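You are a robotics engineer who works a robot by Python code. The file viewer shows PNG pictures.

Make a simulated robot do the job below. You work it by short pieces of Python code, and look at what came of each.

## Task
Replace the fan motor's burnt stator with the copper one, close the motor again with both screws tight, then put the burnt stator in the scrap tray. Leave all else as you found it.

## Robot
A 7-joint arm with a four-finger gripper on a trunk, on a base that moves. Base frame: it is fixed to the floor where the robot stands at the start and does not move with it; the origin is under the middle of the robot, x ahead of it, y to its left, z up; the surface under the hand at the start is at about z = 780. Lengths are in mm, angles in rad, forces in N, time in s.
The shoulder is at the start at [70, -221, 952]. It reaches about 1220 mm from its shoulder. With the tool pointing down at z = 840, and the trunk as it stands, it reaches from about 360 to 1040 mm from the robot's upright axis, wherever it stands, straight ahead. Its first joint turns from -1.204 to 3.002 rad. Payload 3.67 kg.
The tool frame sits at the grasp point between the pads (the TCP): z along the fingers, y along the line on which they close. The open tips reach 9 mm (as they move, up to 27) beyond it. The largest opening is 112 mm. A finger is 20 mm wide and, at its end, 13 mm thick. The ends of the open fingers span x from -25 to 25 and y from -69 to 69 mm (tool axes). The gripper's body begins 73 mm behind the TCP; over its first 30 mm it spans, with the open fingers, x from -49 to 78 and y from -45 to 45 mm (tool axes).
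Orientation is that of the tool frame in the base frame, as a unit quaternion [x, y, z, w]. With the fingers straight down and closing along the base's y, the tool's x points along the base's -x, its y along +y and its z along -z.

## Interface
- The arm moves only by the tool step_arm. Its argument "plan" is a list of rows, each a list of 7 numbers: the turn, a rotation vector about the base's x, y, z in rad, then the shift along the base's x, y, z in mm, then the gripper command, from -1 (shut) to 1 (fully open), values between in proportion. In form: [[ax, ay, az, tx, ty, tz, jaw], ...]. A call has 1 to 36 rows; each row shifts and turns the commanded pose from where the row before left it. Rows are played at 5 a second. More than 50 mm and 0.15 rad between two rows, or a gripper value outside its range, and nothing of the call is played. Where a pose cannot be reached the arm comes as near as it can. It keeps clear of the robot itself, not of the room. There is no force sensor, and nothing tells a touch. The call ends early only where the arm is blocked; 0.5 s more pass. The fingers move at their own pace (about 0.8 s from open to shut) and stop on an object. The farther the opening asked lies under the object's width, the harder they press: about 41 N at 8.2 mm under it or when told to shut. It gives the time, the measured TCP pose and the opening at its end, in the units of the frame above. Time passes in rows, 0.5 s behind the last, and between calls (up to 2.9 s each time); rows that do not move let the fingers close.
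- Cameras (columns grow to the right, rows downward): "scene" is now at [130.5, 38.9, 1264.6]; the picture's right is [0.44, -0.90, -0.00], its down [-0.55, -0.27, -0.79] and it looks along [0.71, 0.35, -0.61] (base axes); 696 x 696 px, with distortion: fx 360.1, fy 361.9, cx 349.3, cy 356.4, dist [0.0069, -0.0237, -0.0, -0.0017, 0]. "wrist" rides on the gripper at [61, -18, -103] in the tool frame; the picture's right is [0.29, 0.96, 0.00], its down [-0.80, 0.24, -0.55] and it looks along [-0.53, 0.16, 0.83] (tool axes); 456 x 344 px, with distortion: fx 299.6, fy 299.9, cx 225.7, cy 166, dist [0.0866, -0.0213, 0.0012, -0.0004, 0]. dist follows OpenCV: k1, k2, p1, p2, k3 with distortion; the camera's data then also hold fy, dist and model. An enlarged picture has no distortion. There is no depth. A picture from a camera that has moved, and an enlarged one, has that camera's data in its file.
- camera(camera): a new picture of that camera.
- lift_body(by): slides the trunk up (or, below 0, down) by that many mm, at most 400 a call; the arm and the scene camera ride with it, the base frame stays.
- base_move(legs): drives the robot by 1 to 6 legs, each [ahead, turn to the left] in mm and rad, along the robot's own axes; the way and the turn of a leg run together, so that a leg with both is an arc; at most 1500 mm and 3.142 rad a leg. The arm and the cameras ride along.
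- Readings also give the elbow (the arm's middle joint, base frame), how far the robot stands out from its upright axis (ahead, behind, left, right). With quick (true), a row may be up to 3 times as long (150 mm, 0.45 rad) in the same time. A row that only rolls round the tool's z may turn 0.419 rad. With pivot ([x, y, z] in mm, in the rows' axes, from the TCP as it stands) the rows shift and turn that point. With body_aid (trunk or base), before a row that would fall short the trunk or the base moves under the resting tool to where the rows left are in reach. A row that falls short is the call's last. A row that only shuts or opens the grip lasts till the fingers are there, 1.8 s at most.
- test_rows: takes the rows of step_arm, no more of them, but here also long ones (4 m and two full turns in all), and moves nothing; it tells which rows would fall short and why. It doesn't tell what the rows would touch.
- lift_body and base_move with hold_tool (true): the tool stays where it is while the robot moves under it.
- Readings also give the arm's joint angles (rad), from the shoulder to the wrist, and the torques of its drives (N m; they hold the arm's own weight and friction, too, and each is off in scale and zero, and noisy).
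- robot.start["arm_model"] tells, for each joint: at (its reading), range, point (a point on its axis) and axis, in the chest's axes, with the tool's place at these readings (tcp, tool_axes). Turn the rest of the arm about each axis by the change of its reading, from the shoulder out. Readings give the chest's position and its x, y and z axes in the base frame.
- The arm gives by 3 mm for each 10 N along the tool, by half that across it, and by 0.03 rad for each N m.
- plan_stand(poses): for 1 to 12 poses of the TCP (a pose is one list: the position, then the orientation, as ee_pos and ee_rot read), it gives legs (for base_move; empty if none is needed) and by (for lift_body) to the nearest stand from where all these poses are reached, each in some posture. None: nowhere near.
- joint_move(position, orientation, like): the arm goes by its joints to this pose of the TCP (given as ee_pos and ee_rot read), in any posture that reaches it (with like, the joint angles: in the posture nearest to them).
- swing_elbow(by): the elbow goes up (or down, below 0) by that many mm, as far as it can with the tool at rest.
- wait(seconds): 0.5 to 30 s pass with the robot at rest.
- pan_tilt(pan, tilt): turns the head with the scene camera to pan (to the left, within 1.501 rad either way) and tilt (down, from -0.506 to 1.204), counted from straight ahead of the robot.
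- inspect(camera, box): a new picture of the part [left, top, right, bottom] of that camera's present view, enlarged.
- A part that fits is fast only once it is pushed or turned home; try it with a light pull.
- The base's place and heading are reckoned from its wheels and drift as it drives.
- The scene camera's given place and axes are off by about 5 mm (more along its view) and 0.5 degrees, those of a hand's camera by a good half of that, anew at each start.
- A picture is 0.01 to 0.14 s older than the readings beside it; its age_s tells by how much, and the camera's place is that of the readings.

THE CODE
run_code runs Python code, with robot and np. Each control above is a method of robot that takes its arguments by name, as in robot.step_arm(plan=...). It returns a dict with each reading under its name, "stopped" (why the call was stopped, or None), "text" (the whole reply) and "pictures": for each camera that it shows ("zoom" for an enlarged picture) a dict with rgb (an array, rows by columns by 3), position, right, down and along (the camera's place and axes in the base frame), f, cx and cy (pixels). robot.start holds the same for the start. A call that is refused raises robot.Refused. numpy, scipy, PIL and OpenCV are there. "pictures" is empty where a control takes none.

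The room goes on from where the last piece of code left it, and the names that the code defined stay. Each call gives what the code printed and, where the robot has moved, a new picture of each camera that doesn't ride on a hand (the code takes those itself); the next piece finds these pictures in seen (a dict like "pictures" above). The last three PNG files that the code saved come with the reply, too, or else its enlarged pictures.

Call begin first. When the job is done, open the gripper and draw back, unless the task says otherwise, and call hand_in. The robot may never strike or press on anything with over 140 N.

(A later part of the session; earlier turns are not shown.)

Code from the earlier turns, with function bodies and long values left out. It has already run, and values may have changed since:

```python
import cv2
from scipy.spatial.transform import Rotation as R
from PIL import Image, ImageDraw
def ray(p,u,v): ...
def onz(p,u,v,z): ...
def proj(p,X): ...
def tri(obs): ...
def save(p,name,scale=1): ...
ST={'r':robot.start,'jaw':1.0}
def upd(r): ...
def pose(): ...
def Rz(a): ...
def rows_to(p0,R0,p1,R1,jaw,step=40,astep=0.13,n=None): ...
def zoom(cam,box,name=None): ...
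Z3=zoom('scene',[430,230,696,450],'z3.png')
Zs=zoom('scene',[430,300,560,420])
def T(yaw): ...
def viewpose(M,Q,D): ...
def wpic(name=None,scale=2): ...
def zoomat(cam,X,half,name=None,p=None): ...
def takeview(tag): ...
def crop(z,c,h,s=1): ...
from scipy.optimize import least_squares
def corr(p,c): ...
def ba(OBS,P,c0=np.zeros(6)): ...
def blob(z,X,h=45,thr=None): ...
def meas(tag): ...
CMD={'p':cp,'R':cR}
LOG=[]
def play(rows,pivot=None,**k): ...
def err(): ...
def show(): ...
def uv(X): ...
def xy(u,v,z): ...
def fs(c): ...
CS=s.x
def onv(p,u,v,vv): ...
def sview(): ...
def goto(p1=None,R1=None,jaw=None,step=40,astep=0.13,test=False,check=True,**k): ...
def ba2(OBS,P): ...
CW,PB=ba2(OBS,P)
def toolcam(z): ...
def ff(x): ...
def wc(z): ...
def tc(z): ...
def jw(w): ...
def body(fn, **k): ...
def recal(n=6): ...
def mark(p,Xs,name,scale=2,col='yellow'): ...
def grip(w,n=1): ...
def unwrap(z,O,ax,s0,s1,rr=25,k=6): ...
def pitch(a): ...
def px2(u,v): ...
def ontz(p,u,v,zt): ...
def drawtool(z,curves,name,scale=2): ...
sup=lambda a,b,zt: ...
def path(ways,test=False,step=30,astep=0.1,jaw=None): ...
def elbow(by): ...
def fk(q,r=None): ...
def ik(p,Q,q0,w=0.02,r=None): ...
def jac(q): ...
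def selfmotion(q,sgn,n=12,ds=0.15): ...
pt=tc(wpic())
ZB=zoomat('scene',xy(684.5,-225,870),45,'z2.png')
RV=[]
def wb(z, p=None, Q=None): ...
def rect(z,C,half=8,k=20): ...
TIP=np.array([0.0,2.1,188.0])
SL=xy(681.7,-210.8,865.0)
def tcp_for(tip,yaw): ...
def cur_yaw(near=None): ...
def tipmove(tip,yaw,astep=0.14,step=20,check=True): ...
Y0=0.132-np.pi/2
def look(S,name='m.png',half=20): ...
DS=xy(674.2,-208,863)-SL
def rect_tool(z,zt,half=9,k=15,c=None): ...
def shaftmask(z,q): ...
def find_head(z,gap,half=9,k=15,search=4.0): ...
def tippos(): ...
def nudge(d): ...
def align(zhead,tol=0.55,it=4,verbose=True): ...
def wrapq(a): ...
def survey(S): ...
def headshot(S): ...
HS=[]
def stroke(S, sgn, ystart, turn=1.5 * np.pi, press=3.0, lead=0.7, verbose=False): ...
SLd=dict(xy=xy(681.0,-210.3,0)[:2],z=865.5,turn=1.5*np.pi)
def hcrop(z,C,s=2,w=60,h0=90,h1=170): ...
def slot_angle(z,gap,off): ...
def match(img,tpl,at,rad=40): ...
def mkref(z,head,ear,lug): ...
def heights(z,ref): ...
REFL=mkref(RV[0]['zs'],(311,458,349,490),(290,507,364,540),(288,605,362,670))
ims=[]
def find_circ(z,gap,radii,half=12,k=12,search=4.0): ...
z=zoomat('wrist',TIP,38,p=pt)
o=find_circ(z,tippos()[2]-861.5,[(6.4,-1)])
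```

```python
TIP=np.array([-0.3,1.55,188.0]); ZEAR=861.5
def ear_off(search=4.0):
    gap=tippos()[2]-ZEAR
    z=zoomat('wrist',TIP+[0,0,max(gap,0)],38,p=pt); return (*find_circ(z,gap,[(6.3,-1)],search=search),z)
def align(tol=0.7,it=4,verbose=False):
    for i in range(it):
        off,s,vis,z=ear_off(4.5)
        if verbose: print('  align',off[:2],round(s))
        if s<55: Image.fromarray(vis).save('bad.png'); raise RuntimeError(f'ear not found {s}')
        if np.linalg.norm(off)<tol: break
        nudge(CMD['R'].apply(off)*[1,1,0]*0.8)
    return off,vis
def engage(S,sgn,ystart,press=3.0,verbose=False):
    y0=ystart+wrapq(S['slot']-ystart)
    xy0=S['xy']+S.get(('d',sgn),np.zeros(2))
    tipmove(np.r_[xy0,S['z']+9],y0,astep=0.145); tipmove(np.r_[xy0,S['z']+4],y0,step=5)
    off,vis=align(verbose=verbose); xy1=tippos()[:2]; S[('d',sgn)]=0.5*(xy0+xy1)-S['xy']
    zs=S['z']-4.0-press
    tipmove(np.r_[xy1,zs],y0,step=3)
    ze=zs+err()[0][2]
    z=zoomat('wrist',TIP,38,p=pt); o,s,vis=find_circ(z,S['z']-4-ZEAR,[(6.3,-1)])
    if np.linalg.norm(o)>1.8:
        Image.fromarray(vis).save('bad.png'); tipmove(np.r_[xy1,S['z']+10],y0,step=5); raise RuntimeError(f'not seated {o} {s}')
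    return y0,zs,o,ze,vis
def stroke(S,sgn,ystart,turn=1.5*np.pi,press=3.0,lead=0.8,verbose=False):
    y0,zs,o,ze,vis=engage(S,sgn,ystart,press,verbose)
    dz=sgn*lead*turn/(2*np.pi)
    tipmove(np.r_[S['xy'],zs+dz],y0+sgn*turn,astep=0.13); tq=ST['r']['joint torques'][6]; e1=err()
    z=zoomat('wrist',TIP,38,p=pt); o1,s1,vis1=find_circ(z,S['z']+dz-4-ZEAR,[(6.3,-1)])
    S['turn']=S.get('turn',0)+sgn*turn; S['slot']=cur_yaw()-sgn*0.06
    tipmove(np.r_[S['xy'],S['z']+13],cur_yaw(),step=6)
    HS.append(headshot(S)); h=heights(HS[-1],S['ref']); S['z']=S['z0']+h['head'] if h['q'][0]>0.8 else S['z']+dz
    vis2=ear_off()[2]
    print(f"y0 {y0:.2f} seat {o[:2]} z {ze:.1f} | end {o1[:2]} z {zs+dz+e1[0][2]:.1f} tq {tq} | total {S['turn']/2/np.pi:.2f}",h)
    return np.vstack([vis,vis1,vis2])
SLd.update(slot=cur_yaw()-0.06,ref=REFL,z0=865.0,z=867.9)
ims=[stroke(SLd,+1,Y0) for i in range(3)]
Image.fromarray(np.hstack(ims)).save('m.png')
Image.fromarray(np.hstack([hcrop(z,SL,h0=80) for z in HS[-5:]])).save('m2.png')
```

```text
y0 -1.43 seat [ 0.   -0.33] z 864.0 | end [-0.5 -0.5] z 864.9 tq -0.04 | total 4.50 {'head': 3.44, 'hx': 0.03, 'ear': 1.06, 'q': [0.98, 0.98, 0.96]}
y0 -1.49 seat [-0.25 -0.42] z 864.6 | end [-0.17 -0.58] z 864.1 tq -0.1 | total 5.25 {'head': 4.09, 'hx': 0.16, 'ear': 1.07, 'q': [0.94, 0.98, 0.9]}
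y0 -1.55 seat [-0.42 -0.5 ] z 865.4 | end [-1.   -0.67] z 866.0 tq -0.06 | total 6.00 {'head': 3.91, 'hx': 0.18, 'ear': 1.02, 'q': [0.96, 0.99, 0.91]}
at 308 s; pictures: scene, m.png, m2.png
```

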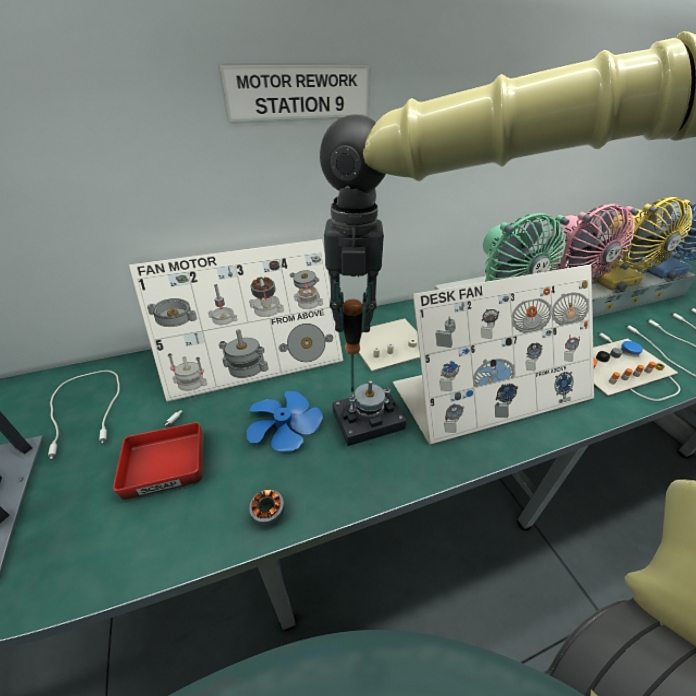

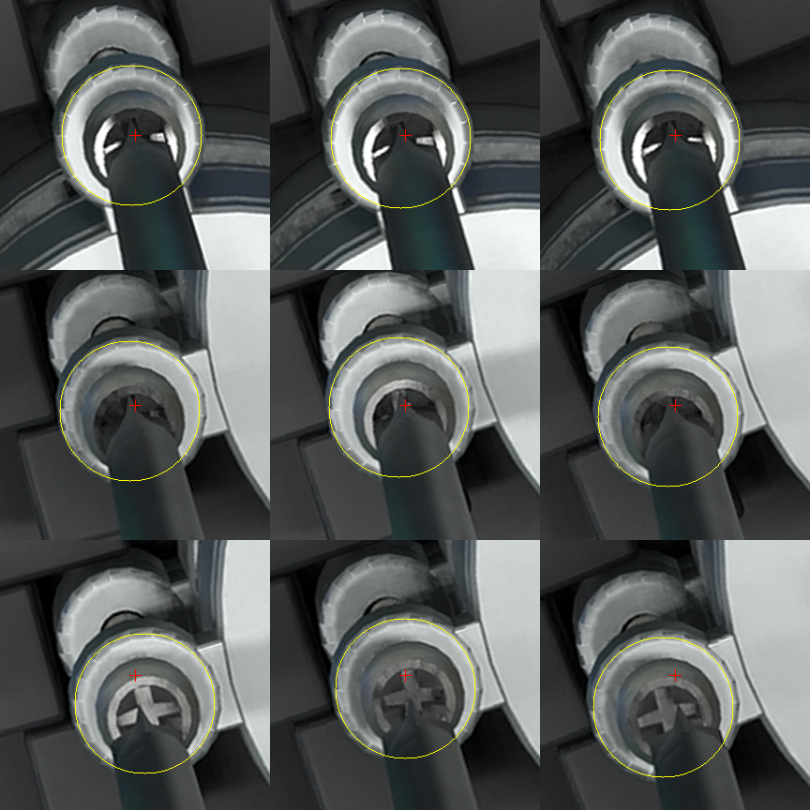

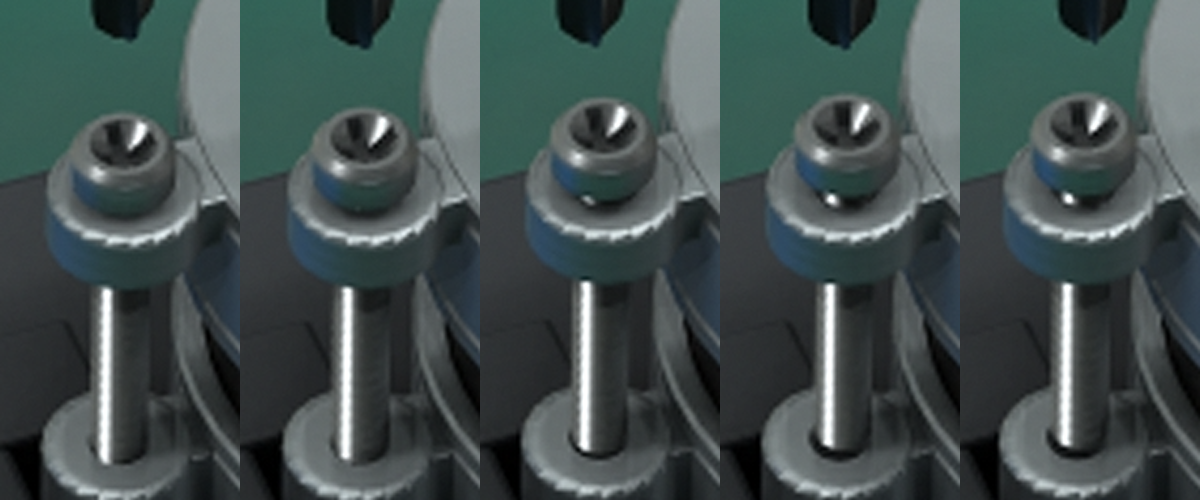

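```python
tipmove(np.r_[SLd['xy'],915],cur_yaw(),step=15); tipmove(np.r_[SLd['xy'],915],Y0); show()
B1=wpic(); save(B1,'w.png',2); B1c=(CMD['p'].copy(),CMD['R'])
ZC=zoom('scene',[380,260,470,350],'z1.png')
```

```text
t 316.0 cmd [ 707.56   71.59 1103.  ] err [ 3.04 -2.09 -5.1 ] mrad [ 5.  3. 12.] w 31.6 
  q [2.96, 0.113, 0.106, 2.047, -0.159, -0.932, 2.007] tau [25.81, -3.25, 2.26, -15.13, 0.18, 0.14, -0.2] elbow [365.7, -148.1, 1576.8] chest z 1075.1
at 316 s; pictures: scene, w.png, z1.png
```

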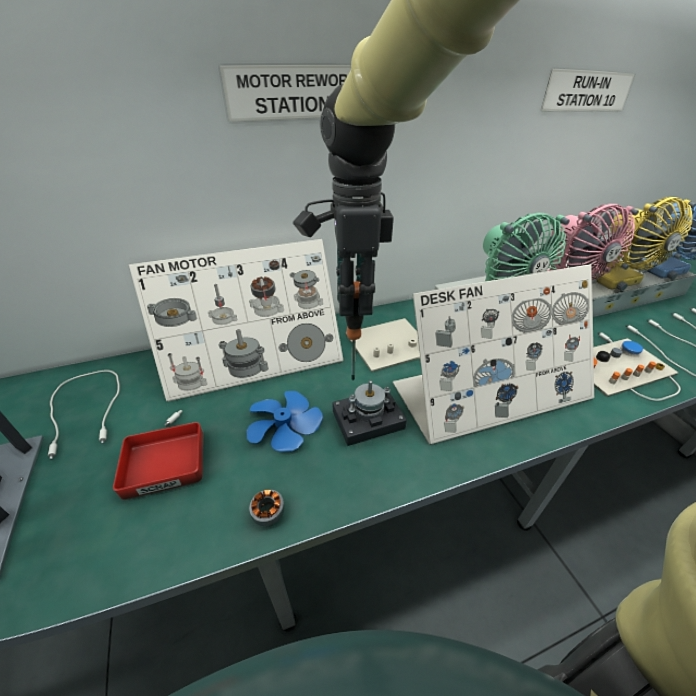

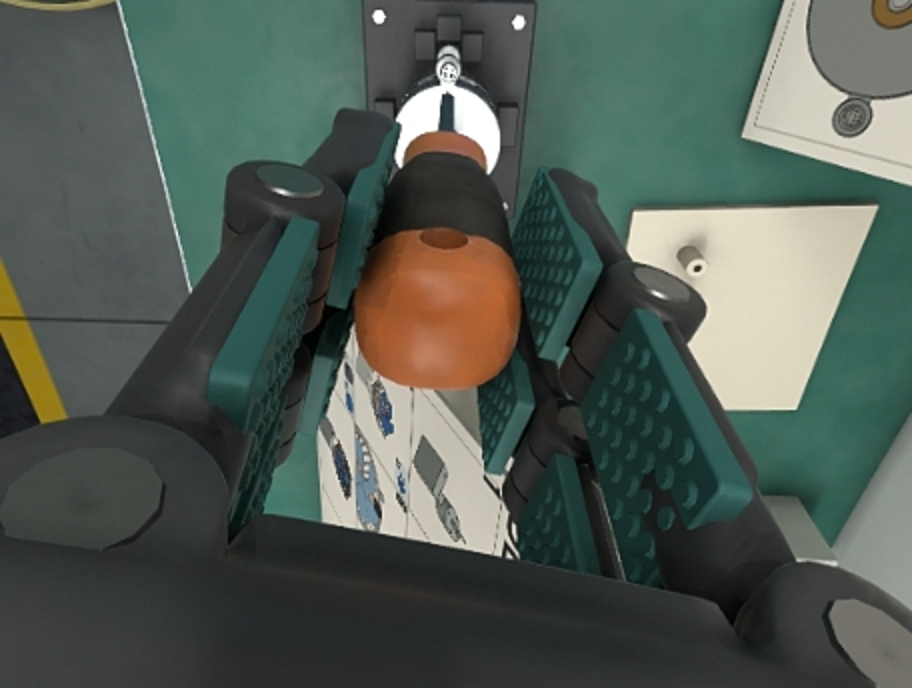

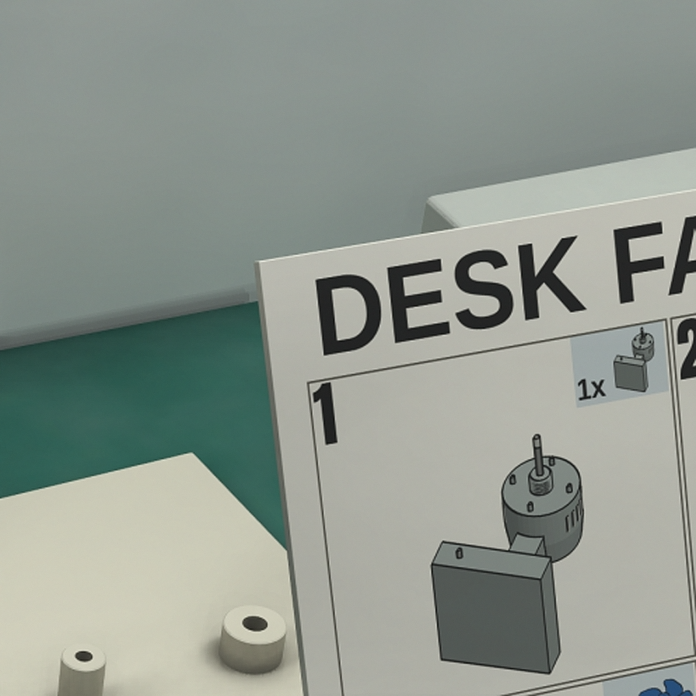

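```python
DF=xy(681.3,-210.5,864)-PB['scrL']; PC={k:PB[k]+DF for k in ['scrL','scrR','shaft','b_bl','b_fl','b_fr','b_br']}
sp={'shaft':(441,289),'scrL':(299,411),'scrR':(569,343),'b_bl':(190,454),'b_fl':(289,670),'b_fr':(676,561)}
def fs(c): 
    q=corr(ZB,c); return np.r_[np.concatenate([(proj(q,PC[k])-sp[k])/2 for k in sp]),c[:3]/6,c[3:]/0.009]
s=least_squares(fs,np.zeros(6),x_scale=[1,1,1,.003,.003,.003]); CS2=s.x; print(CS2[:3],CS2[3:]*1000,s.fun)
ZD=zoom('scene',[360,340,470,450],'z1.png')
for k in PC: print(k,uv(PC[k]))
print('post1',uv(tri([(corr(ZB,CS2),491,37),(wc(B1),*px2(698,267))])[0]))
print('post2',uv(onz(corr(ZB,CS2),598,9,812)),uv(onz(corr(ZB,CS2),491,37,812)))
```

```text
[ 1.75 -0.28 -0.47] [  9.01  -3.95 -10.47] [ 0.41 -0.18  0.42  0.97 -0.58 -0.59 -0.04 -0.77  0.09  0.97 -0.3  -0.49  0.29 -0.05 -0.08  1.   -0.44 -1.16]
scrL [ 681.3 -210.5  864. ]
scrR [ 681.96 -286.1   864.55]
shaft [ 681.62 -248.56  895.96]
b_bl [ 721.28 -193.01  814.91]
b_fl [ 641.4  -193.8   813.39]
b_fr [ 642.31 -303.82  814.06]
b_br [ 722.35 -303.08  814.36]
post1 [ 863.74 -342.84  816.06]
post2 [ 870.87 -385.51  812.  ] [ 868.64 -345.72  812.  ]
at 316 s; pictures: z1.png
```

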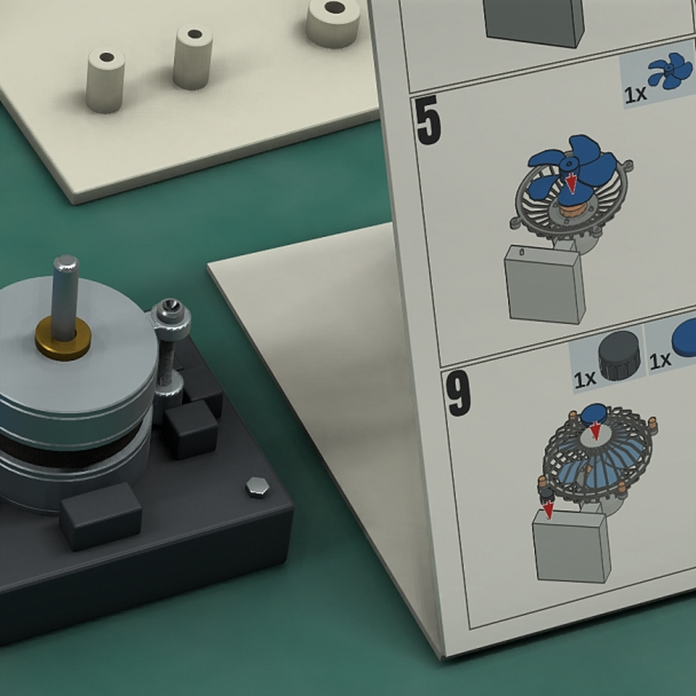

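```python
a=uv(onz(corr(ZD,CS2),445,657,786)); b=uv(onz(corr(ZD,CS2),207,264,786)); print(a,b)
for vv in (-343,-346,-349): print(uv(onv(corr(ZC,CS2),258,262,vv)))
# with the first head picture as second view
Z3c=corr(Z3,CS); sh=onz(Z3c,*(np.array(proj(Z3,onz(Zs,418,327,860)))),PC['scrR'][2]); 
Z3c=dict(Z3c); Z3c['position']=Z3c['position']+(PC['scrR']-sh); print(uv(tri([(Z3c,348,125),(corr(ZC,CS2),258,262)])[0]))
```

```text
[ 578.75 -342.32  786.  ] [ 769.16 -346.7   786.  ]
[ 722.6  -343.   1050.75]
[ 727.58 -346.   1047.49]
[ 732.57 -349.   1044.22]
[ 717.19 -339.33 1054.33]
at 316 s; pictures: none, as the robot has not moved
```

```python
SRd=dict(xy=xy(682.0,-286.1,0)[:2],z=865.0,z0=865.0)
tipmove(np.r_[SRd['xy'],915],Y0+0.3); tipmove(np.r_[SRd['xy'],882],Y0+0.3,step=10); show()
o=ear_off(); print(o[:2]); sv=survey(SRd); print({k:v for k,v in sv.items() if k!='vis'},cur_yaw())
ZR0=headshot(SRd)
im,_=rect_tool(o[3],TIP[2]+17,8,30,c=TIP[:2]+sv['off'][:2])
Image.fromarray(np.hstack([cv2.resize(im,(696,696)),ZR0['rgb']])).save('m.png')
```

```text
t 318.5 cmd [ 738.04    1.69 1070.  ] err [ 2.46  0.01 -5.7 ] mrad [ 5.  4. 14.] w 31.6 
  q [2.923, 0.339, 0.103, 2.07, -0.44, -0.929, 1.831] tau [26.9, -11.9, 6.51, -13.64, 0.12, 0.02, -0.12] elbow [424.0, -252.1, 1545.4] chest z 1075.2
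(array([-2.75, -0.92,  0.  ]), 102.87779235839844)
{'off': array([-2.33, -0.73,  0.  ]), 'score': 204.48870849609375, 'yaw': np.float64(-1.459188569499014), 'amp': np.float64(0.8293750925543997)} -1.1387963267948962
at 319 s; pictures: scene, m.png
```

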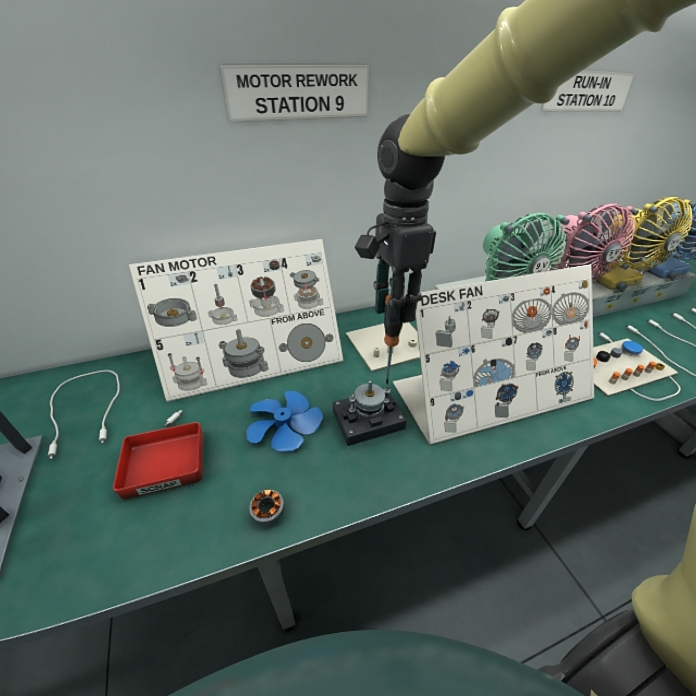

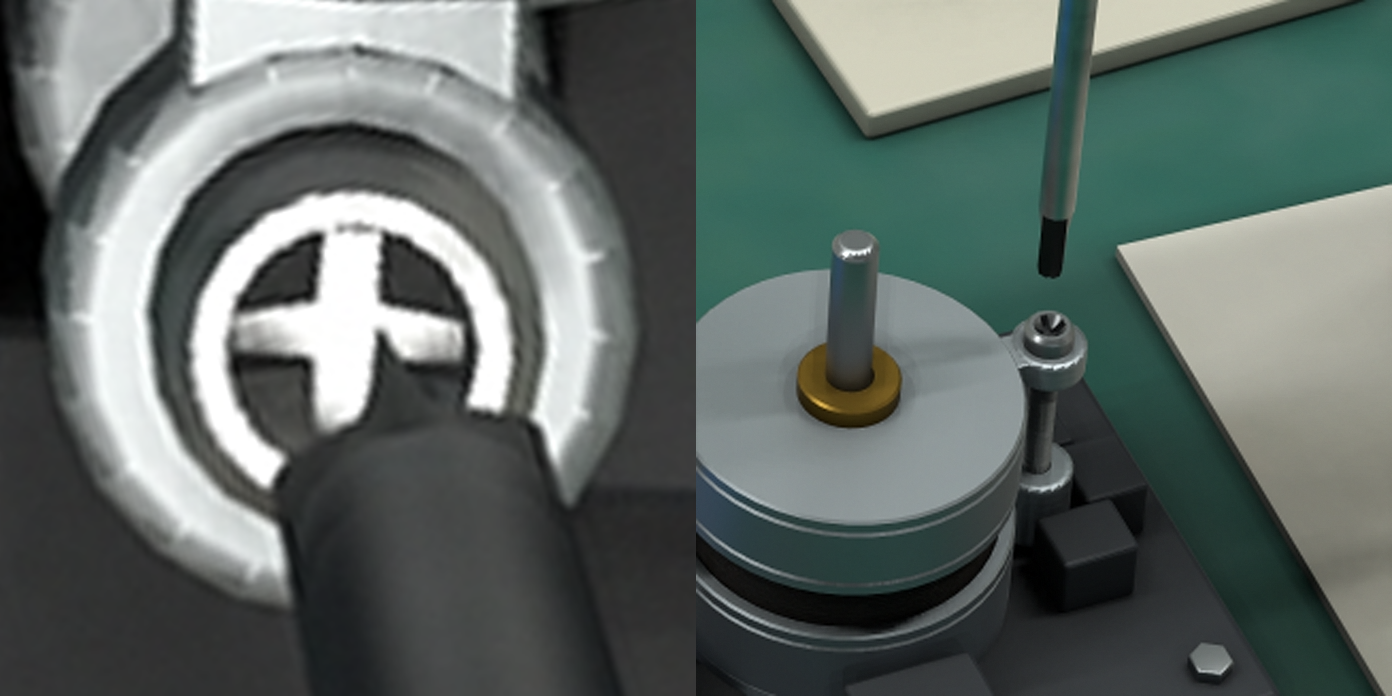

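```python
for l in LOG[-6:]: print(np.array(l[2])-l[0],(R.from_quat(l[3])*l[1].inv()).as_rotvec()*1000)
recal(3)
def play(rows,**k):
    for i in range(0,len(rows),36):
        ch=rows[i:i+36]
        r=upd(robot.step_arm(plan=ch,**k))
        for w in ch:
            CMD['R']=R.from_rotvec(w[:3])*CMD['R']; CMD['p']=CMD['p']+np.array(w[3:6]); ST['jaw']=w[6]
        LOG.append((CMD['p'].copy(),CMD['R'],r['ee_pos'],r['ee_rot']))
        if r.get('stopped') or 'out of reach' in r['text'] or np.linalg.norm(CMD['p']-pose()[0])>25:
            print('!! resync',r['text']); CMD['p'],CMD['R']=pose(); LOG.clear(); raise RuntimeError('move fell short')
    return r
REFR=mkref(ZR0,(1032-696,311,1068-696,340),(1018-696,358,1086-696,392),(1018-696,445,1075-696,505))
SRd.update(slot=Y0,ref=REFR)
tipmove(np.r_[SRd['xy'],880],Y0); show()
y0,zs,o,ze,vis=engage(SRd,+1,Y0,press=3.5,verbose=True); print(y0,zs,o,ze); show()
ims=[vis]
for k in (1,2,3):
    tipmove(tippos(),y0+0.26*k,astep=0.07); show(); ims.append(find_circ(zoomat('wrist',TIP,38,p=pt),-0.5,[(6.3,-1)])[2])
Image.fromarray(np.hstack(ims)).save('m.png'); zoom('scene',[360,250,470,360],'z1.png')
```

```text
[3.2  1.55 3.31] [-0.04  4.    9.54]
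[ 2.6   0.65 -4.09] [ 0.04 -4.   11.54]
[ 5.   -0.65 -4.9 ] [-1.98 -2.02 11.54]
[ 3.04 -2.09 -5.1 ] [ 5.46  3.2  12.43]
[ 2.76  1.01 -3.2 ] [ 3.23  5.05 17.15]
[ 2.46  0.01 -5.7 ] [ 4.92  3.98 14.39]
recal [ 2.75 -0.36 -4.67] [ 4.54  4.07 14.65] 3
t 319.6 cmd [ 738.      2.16 1068.  ] err [-2.   -1.36  1.  ] mrad [-3. -0. -0.] w 31.6 
  q [2.941, 0.253, 0.049, 2.073, -0.337, -0.902, 2.051] tau [26.36, -9.82, 4.68, -13.58, -0.06, -0.06, -0.04] elbow [404.4, -212.7, 1560.0] chest z 1075.3
  align [0.   1.67] 100
  align [0.33 0.67] 104
  align [-0.33  0.17] 105
-1.4387963267948964 857.5 [-0.33 -0.33  0.  ] 861.0999999999999
t 322.6 cmd [ 739.82    2.67 1045.5 ] err [-1.02  0.03  3.6 ] mrad [ 0. -3.  1.] w 31.6 
  q [2.915, 0.257, 0.045, 2.087, -0.349, -0.859, 2.056] tau [21.17, -8.86, 2.41, -9.34, 0.04, 0.0, -0.13] elbow [414.9, -209.0, 1553.9] chest z 1074.9
t 323.9 cmd [ 739.84    2.26 1045.5 ] err [-0.64  0.04  3.6 ] mrad [  1.  -3. -12.] w 31.6 
  q [2.909, 0.316, 0.086, 2.086, -0.431, -0.885, 1.888] tau [22.43, -10.28, 4.97, -9.52, -0.26, 0.2, -0.37] elbow [426.2, -235.7, 1551.4] chest z 1075.1
t 325.3 cmd [ 739.98    1.88 1045.5 ] err [-0.88  1.32  3.6 ] mrad [-5. -2. -1.] w 31.6 
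  q [2.901, 0.375, 0.133, 2.086, -0.517, -0.92, 1.7] tau [22.85, -11.34, 5.79, -9.7, 0.04, 0.36, -0.22] elbow [439.2, -262.1, 1536.8] chest z 1074.9
t 326.6 cmd [ 740.21    1.54 1045.5 ] err [-0.21  1.16  3.3 ] mrad [-8.  3. -1.] w 31.6 
  q [2.885, 0.442, 0.182, 2.08, -0.592, -0.962, 1.506] tau [23.65, -13.65, 6.69, -10.25, 0.06, 0.82, -0.08] elbow [453.2, -289.9, 1522.3] chest z 1074.7
at 327 s; pictures: scene, m.png, z1.png
```

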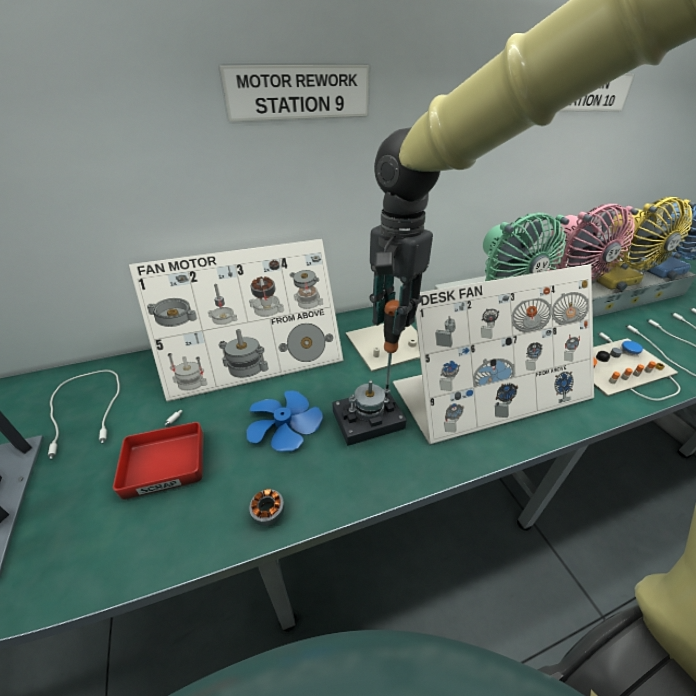

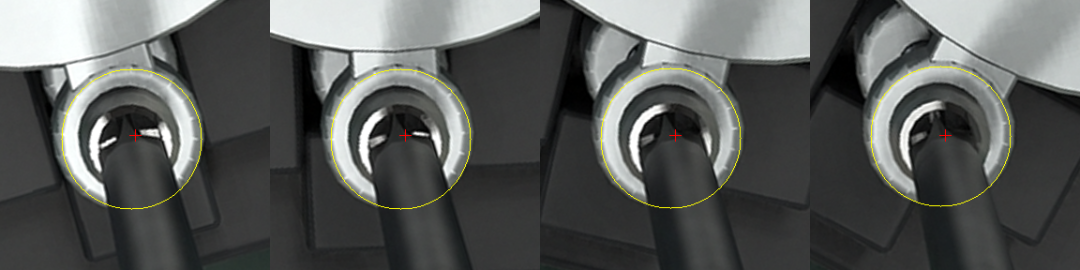

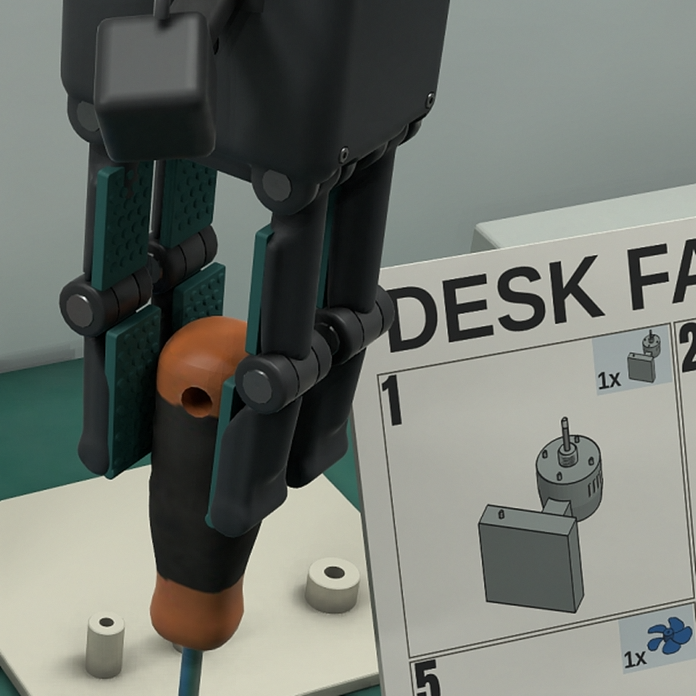

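```python
BZ0=zoom('scene',[430,270,600,440])
def boardshift():
    z=zoom('scene',[430,270,600,440]); a,_=match(z['rgb'],BZ0['rgb'][130:260,60:260],(60,130),20); b,_=match(z['rgb'],BZ0['rgb'][560:660,30:200],(30,560),20)
    return (a-[60,130])-(b-[30,560]), b-[30,560]
SRd['xy']=0.5*(SRd['xy']+tippos()[:2]); print(uv(np.r_[SRd['xy'],0]))
ims=[]
for k in (1,2,3):
    tipmove(np.r_[SRd['xy'],858.5],y0+np.pi/2*k,astep=0.12); show(); print(boardshift()); ims.append(cv2.resize(zoom('scene',[360,250,470,360])['rgb'],(400,400),interpolation=cv2.INTER_AREA))
SRd['turn']=1.5*np.pi; SRd['slot']=cur_yaw()-0.06
tipmove(np.r_[SRd['xy'],879],cur_yaw(),step=6); HS.append(headshot(SRd)); h=heights(HS[-1],REFR); print(h); SRd['z']=865+h['head']
Image.fromarray(np.hstack(ims)).save('m2.png')
ims=[stroke(SRd,+1,Y0+0.2) for i in range(3)]; print(boardshift())
Image.fromarray(np.hstack(ims)).save('m.png')
```

```text
[ 682.94 -286.22    0.  ]
t 328.3 cmd [ 740.39    0.75 1046.5 ] err [-1.89 -1.35  2.  ] mrad [ 3. -8. -2.] w 31.6 
  q [2.843, 0.621, 0.325, 2.089, -0.791, -1.075, 0.895] tau [22.26, -16.65, 9.32, -7.65, 0.45, 0.23, -0.08] elbow [490.4, -354.2, 1475.4] chest z 1074.8
(array([ 0.27, -0.14]), array([ 0.3 , -0.19]))
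t 331.9 cmd [ 742.06    2.23 1046.5 ] err [ 0.04 -0.43  3.3 ] mrad [ 3.  0. -3.] w 31.6 
  q [2.679, 0.855, 0.609, 2.08, -0.997, -1.295, -0.494] tau [25.46, -20.18, 12.02, -6.4, -0.1, 0.8, -0.02] elbow [545.9, -425.7, 1381.7] chest z 1075.1
(array([-0.  , -0.03]), array([-0.03, -0.01]))
t 335.2 cmd [ 740.58    3.9  1046.5 ] err [-1.68 -0.5   2.9 ] mrad [-2.  2.  2.] w 31.6 
  q [2.517, 0.956, 0.838, 2.08, -1.091, -1.436, -1.979] tau [26.44, -19.61, 13.79, -5.96, 0.14, 0.25, -0.04] elbow [579.5, -447.8, 1318.9] chest z 1074.4
(array([ 0.03, -0.14]), array([ 0.22, -0.92]))
{'head': 0.51, 'hx': 0.05, 'ear': 0.1, 'q': [0.96, 0.97, 0.98]}
y0 -1.50 seat [1. 0.] z 862.3 | end [ 2.25 -0.17] z 863.4 tq -0.12 | total 1.50 {'head': 1.04, 'hx': 0.07, 'ear': 0.02, 'q': [0.94, 0.98, 0.99]}
y0 -1.56 seat [-0.08 -0.67] z 865.5 | end [ 3.25 -0.5 ] z 866.2 tq -0.12 | total 2.25 {'head': 1.7, 'hx': 0.12, 'ear': 0.07, 'q': [0.93, 0.98, 0.98]}
Traceback (most recent call last):
  File "code65", line 13, in <module>
    ims=[stroke(SRd,+1,Y0+0.2) for i in range(3)]; print(boardshift())
         ~~~~~~^^^^^^^^^^^^^^^
  File "code59", line 27, in stroke
    y0,zs,o,ze,vis=engage(S,sgn,ystart,press,verbose)
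                   ~~~~~~^^^^^^^^^^^^^^^^^^^^^^^^^^^^
  File "code59", line 24, in engage
    Image.fromarray(vis).save('bad.png'); tipmove(np.r_[xy1,S['z']+10],y0,step=5); raise RuntimeError(f'not seated {o} {s}')
                                                                                   ^^^^^^^^^^^^^^^^^^^^^^^^^^^^^^^^^^^^^^^^^
RuntimeError: not seated [-2.67  2.08  0.  ] 93.97742462158203
at 386 s; pictures: scene, m2.png, bad.png
```

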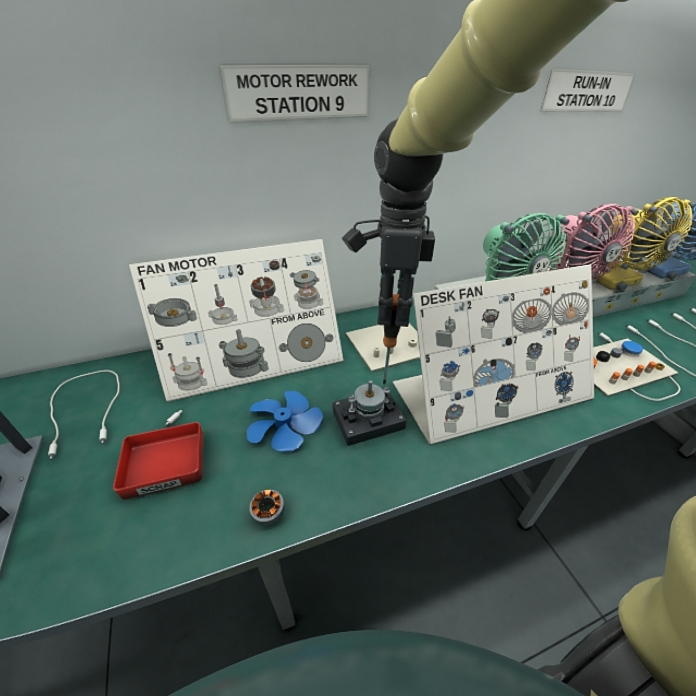

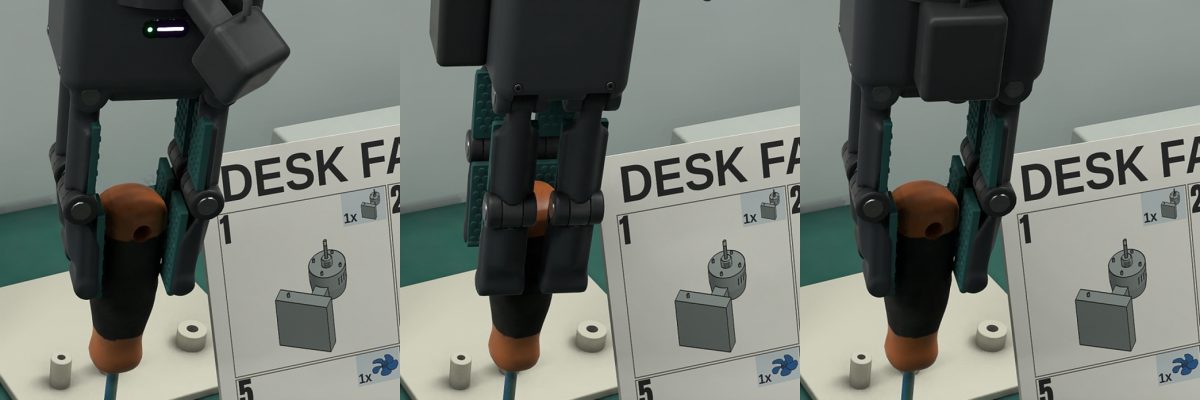

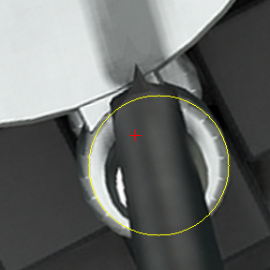

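```python
show()
tipmove(tippos()+[0,0,12],cur_yaw(),step=6)
z=zoomat('wrist',[0,0,50],110,p=pt); drawtool(tc(z),[sup(15.5,16.5,-2),sup(15.5,16.5,37),[[0,0,-14]],[[0,0,187]]],'z2.png')
zw=zoomat('wrist',TIP,38,p=pt); drawtool(tc(zw),[[TIP+[0,0,-4]],[TIP+[5,0,-4]],[TIP+[10,0,-4]]],'z1.png')
z=headshot(SRd); save(z,'m.png'); print(heights(z,REFR))
```

```text
t 385.6 cmd [ 737.98    3.77 1064.7 ] err [-1.08 -0.27 -1.2 ] mrad [-3. -6. -0.] w 31.6 
  q [2.934, 0.178, 0.002, 2.077, -0.236, -0.866, 2.136] tau [25.81, -7.51, 2.66, -13.81, 0.01, 0.01, -0.09] elbow [395.2, -177.4, 1569.2] chest z 1074.8
{'head': 1.7, 'hx': 0.13, 'ear': 0.09, 'q': [0.91, 0.98, 0.99]}
at 386 s; pictures: scene, z2.png, z1.png, m.png
```

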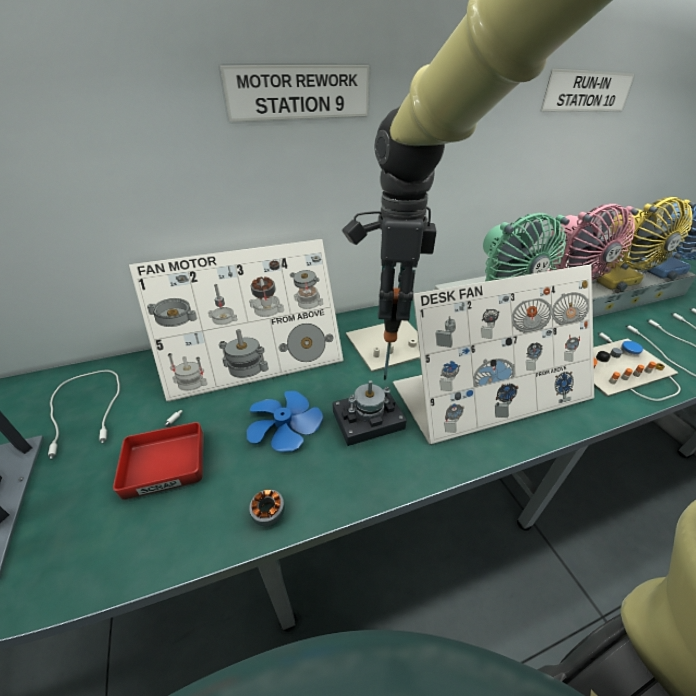

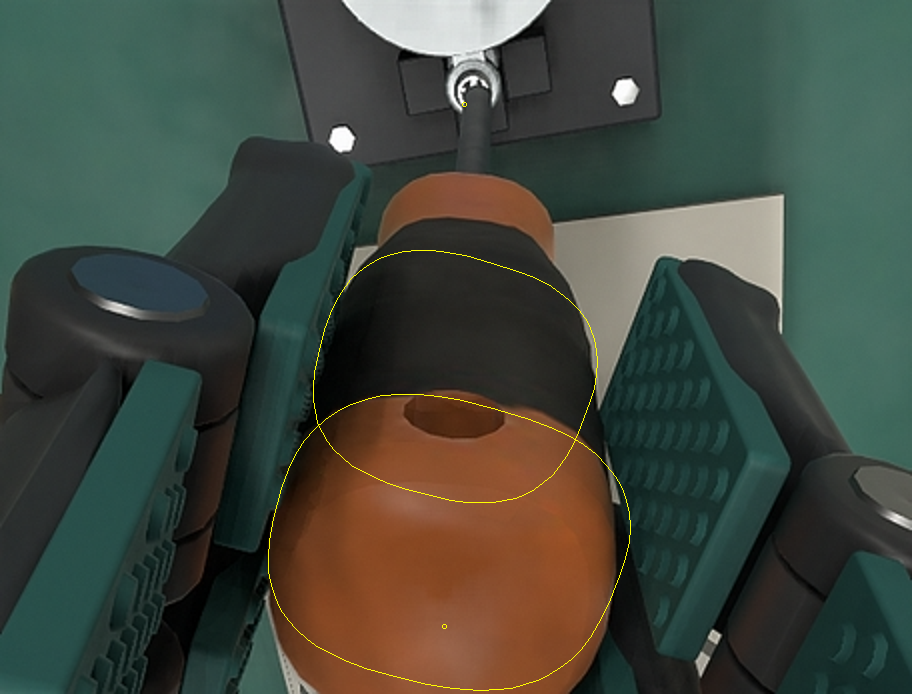

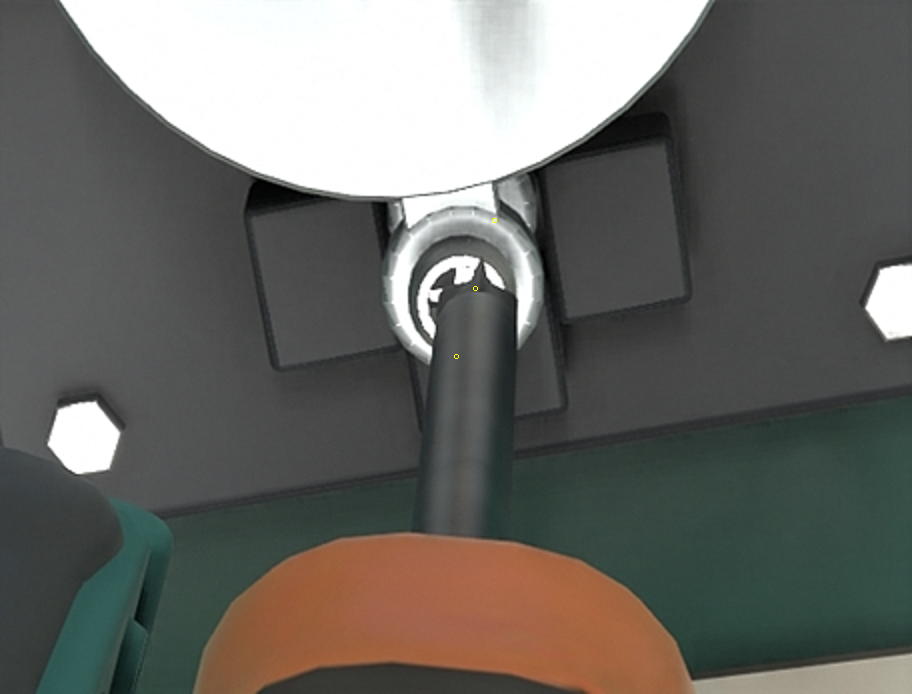

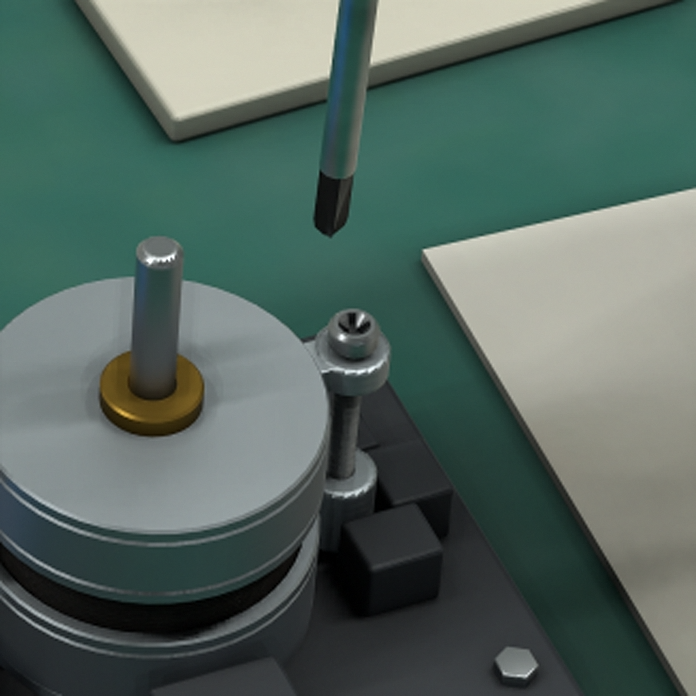

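```python
c=ontz(tc(zw),*px2(478,300),184); print(c)
TIP=np.array([c[0]+0.1,c[1]-0.2,188.0])
def daxis():
    a=TIP-np.array([0,0,15.]); return a/np.linalg.norm(a)
def tcp_for(tip,yaw):
    a=daxis(); rv=np.cross(a,[0,0,1.]); Q=T(yaw)*R.from_rotvec(rv); return np.array(tip)-Q.apply(TIP),Q
def ear_off(search=4.0,gap=None):
    if gap is None: gap=tippos()[2]-ZEAR
    z=zoomat('wrist',TIP+[0,0,max(gap,0)],38,p=pt); o,s,vis=find_circ(z,gap,[(6.3,-1)],search=search)
    return o-gap*daxis()*[1,1,0],s,vis,z
def stroke(S,sgn,ystart,turn=1.5*np.pi,press=2.5,lead=0.8,verbose=False):
    global TIP
    y0,zs,o,ze,vis=engage(S,sgn,ystart,press,verbose)
    dz=sgn*lead*turn/(2*np.pi)
    tipmove(np.r_[S['xy'],zs+dz],y0+sgn*turn,astep=0.13); tq=ST['r']['joint torques'][6]; e1=err()
    o1,s1,vis1,_=ear_off(5,gap=S['z']+dz-4-ZEAR)
    S['turn']=S.get('turn',0)+sgn*turn; S['slot']=cur_yaw()-sgn*0.06
    tipmove(np.r_[S['xy'],S['z']+13],cur_yaw(),step=6)
    if np.linalg.norm(o1)>0.8 and s1>60: TIP=TIP+0.8*o1; print('  TIP',TIP)
    HS.append(headshot(S)); h=heights(HS[-1],S['ref']); S['z']=S['z0']+h['head'] if h['q'][0]>0.8 else S['z']+dz
    vis2=ear_off()[2]
    print(f"y0 {y0:.2f} seat {o[:2]} z {ze:.1f} | end {o1[:2]} z {zs+dz+e1[0][2]:.1f} tq {tq} | total {S['turn']/2/np.pi:.2f}",h,'d',S[('d',sgn)])
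    return np.vstack([vis,vis1,vis2])
print(uv(np.r_[SRd['xy'],0]),SRd[('d',1)]); SRd[('d',1)]=np.zeros(2); SRd['xy']=xy(682.2,-286.1,0)[:2]
ims=[stroke(SRd,+1,Y0+0.6,verbose=True) for i in range(2)]
Image.fromarray(np.hstack(ims)).save('m.png')
```

```text
[  4.01   1.98 184.  ]
[ 682.94 -286.22    0.  ] [-0.23  1.1 ]
  align [0.53 0.57] 105
  align [0.61 0.24] 106
  TIP [  5.08   1.83 188.  ]
y0 -1.62 seat [0.5  0.25] z 862.4 | end [1.21 0.06] z 862.6 tq -0.1 | total 3.00 {'head': 2.23, 'hx': 0.21, 'ear': 0.08, 'q': [0.92, 0.98, 0.98]} d [0.24 0.2 ]
  align [-0.54 -0.35] 105
!! resync t: 414.7
ee_pos: [737.8, 4.3, 1051.6]
ee_rot: [0.776, 0.631, -0.011, 0.008]
gripper_width: 31.6
joint angles: [1.517, 1.016, 2.073, 2.077, -1.36, -2.009, -3.009]
joint torques: [30.47, -0.34, 13.48, -1.08, 0.43, 0.04, -0.08]
elbow: [671.3, -424.5, 1074.9]
out of reach, approached as far as the arm can: row 1 (row 1: joint 6, 7 at its end (1 is at the shoulder); short by 2.0 mm and 0.087 rad)
joints allow a turn about the tool's z of: [6.109, 0.0]
trunk travel left (down, up): [-523.0, 317.0]
robot x, y, heading: [75.2, 25.2, 0.4]
stands out: [664.0, 280.0, 300.0, 739.0]
chest position: [76.3, 26.6, 1073.4]
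chest axes: [[0.921, 0.3894, 0.0003], [-0.3894, 0.921, 0.0004], [-0.0001, -0.0005, 1.0]]
head pan, tilt: [-0.349, 0.702]
Traceback (most recent call last):
  File "code67", line 26, in <module>
    ims=[stroke(SRd,+1,Y0+0.6,verbose=True) for i in range(2)]
         ~~~~~~^^^^^^^^^^^^^^^^^^^^^^^^^^^^
  File "code67", line 16, in stroke
    tipmove(np.r_[S['xy'],zs+dz],y0+sgn*turn,astep=0.13); tq=ST['r']['joint torques'][6]; e1=err()
    ~~~~~~~^^^^^^^^^^^^^^^^^^^^^^^^^^^^^^^^^^^^^^^^^^^^^
  File "code50", line 20, in tipmove
    return play(rows)
  File "code64", line 12, in play
    print('!! resync',r['text']); CMD['p'],CMD['R']=pose(); LOG.clear(); raise RuntimeError('move fell short')
                                                                         ^^^^^^^^^^^^^^^^^^^^^^^^^^^^^^^^^^^^^
RuntimeError: move fell short
at 415 s; pictures: scene, 668_zoom.png, 672_zoom.png, 675_zoom.png
```

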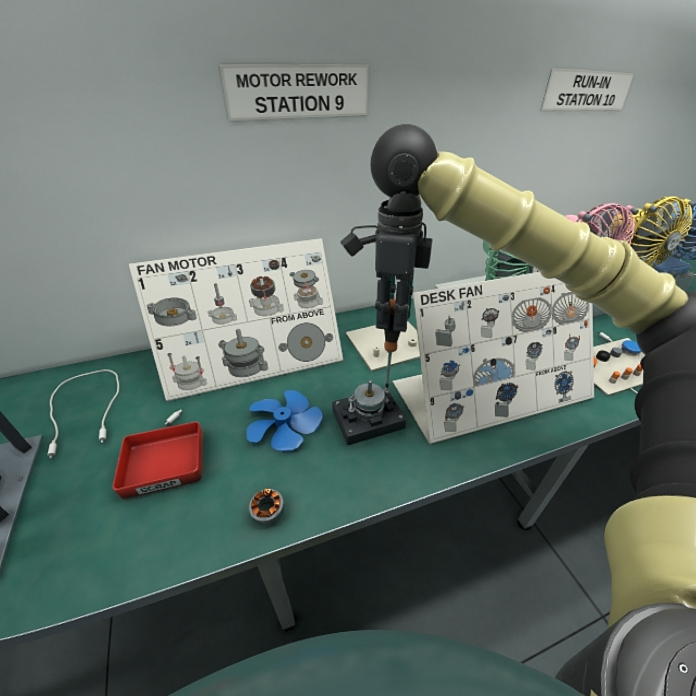

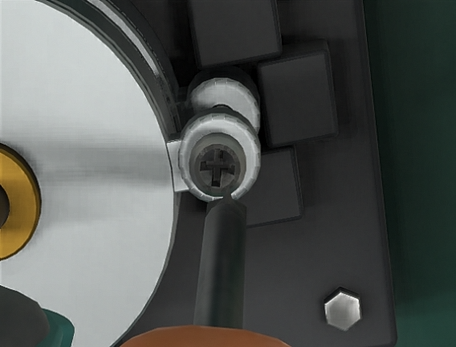

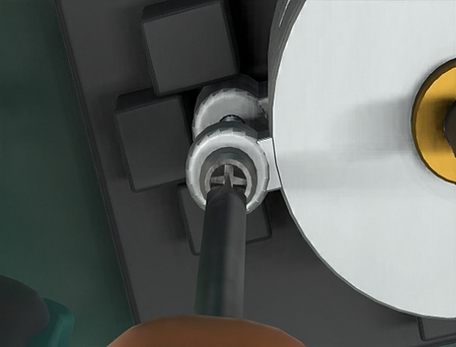

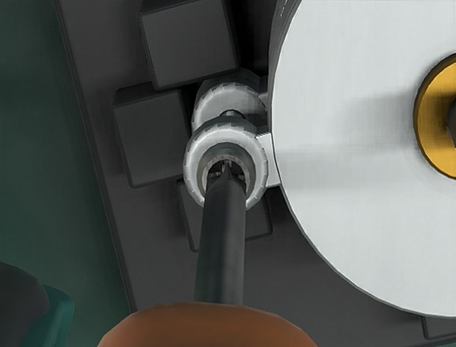

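```python
yend=cur_yaw(); print(yend); SRd['turn']+=yend-(-0.11); SRd['slot']=yend-0.06
for i in range(4): nudge([0,0,4])
show()
tipmove(tippos()+[0,0,3],3.6); show()
elbow(150)
LOG.clear()
for y in (2.6,1.5,0.4): tipmove(np.r_[SRd['xy'],884],y); show()
recal(3)
HS.append(headshot(SRd)); h=heights(HS[-1],REFR); print(h,boardshift()); SRd['z']=865+h['head']
zw=zoomat('wrist',TIP,38,p=pt); drawtool(tc(zw),[[TIP+[0,0,-4]]],'z1.png'); print(survey(SRd)['yaw'],wrapq(SRd['slot']))
```

```text
4.5070216510050525
t 416.7 cmd [ 737.8    4.3 1067.6] err [ 0.7  0.  -4.2] mrad [-2.  9.  1.] w 31.6 
  q [1.553, 1.014, 2.054, 2.063, -1.33, -2.014, -3.007] tau [35.24, 0.09, 16.84, -1.46, 0.16, -0.07, -0.02] elbow [670.0, -422.8, 1085.6] chest z 1073.7
t 418.6 cmd [ 739.78    4.   1070.61] err [-0.18 -0.9  -3.21] mrad [ 3. 14.  4.] w 31.6 
  q [1.916, 1.07, 1.613, 2.046, -1.215, -1.806, -2.176] tau [33.11, -9.59, 18.03, -4.35, 0.08, 0.12, -0.1] elbow [642.7, -447.8, 1170.7] chest z 1073.1
t 421.0 cmd [ 739.78    4.   1070.61] err [ 0.22 -1.3  -3.61] mrad [ 3. 14.  6.] w 31.6 
  q [2.519, 0.956, 0.859, 2.049, -1.035, -1.477, -2.332] tau [29.98, -19.64, 17.57, -8.02, 0.22, 0.0, -0.08] elbow [579.4, -445.2, 1323.3] chest z 1074.1
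t 423.0 cmd [ 740.05    1.78 1072.08] err [-1.55 -2.48 -3.98] mrad [11.  4.  1.] w 31.6 
  q [2.642, 0.92, 0.705, 2.066, -0.991, -1.368, -1.382] tau [29.06, -21.18, 15.76, -8.62, -0.03, 0.13, -0.09] elbow [552.0, -444.1, 1356.4] chest z 1076.4
t 425.0 cmd [ 739.57    1.72 1072.08] err [-1.07 -1.92 -4.28] mrad [ 8. -8.  3.] w 31.6 
  q [2.78, 0.801, 0.51, 2.086, -0.925, -1.223, -0.351] tau [27.61, -19.94, 14.3, -10.11, -0.04, 0.12, -0.07] elbow [518.0, -417.3, 1414.1] chest z 1074.8
t 426.9 cmd [ 739.29    2.12 1072.08] err [ 0.01 -1.32 -2.58] mrad [-4. -8.  3.] w 31.6 
  q [2.887, 0.592, 0.307, 2.087, -0.77, -1.07, 0.607] tau [26.43, -15.69, 11.12, -12.79, -0.04, 0.03, -0.14] elbow [468.9, -350.1, 1489.9] chest z 1074.3
recal [-0.87 -1.91 -3.61] [ 4.97 -4.29  2.01] 3
{'head': 2.94, 'hx': 0.33, 'ear': 0.13, 'q': [0.85, 0.98, 0.99]} (array([ 0.15, -0.18]), array([0.81, 0.03]))
-0.3212424538750507 -0.2653673293796368
at 427 s; pictures: scene, z1.png
```

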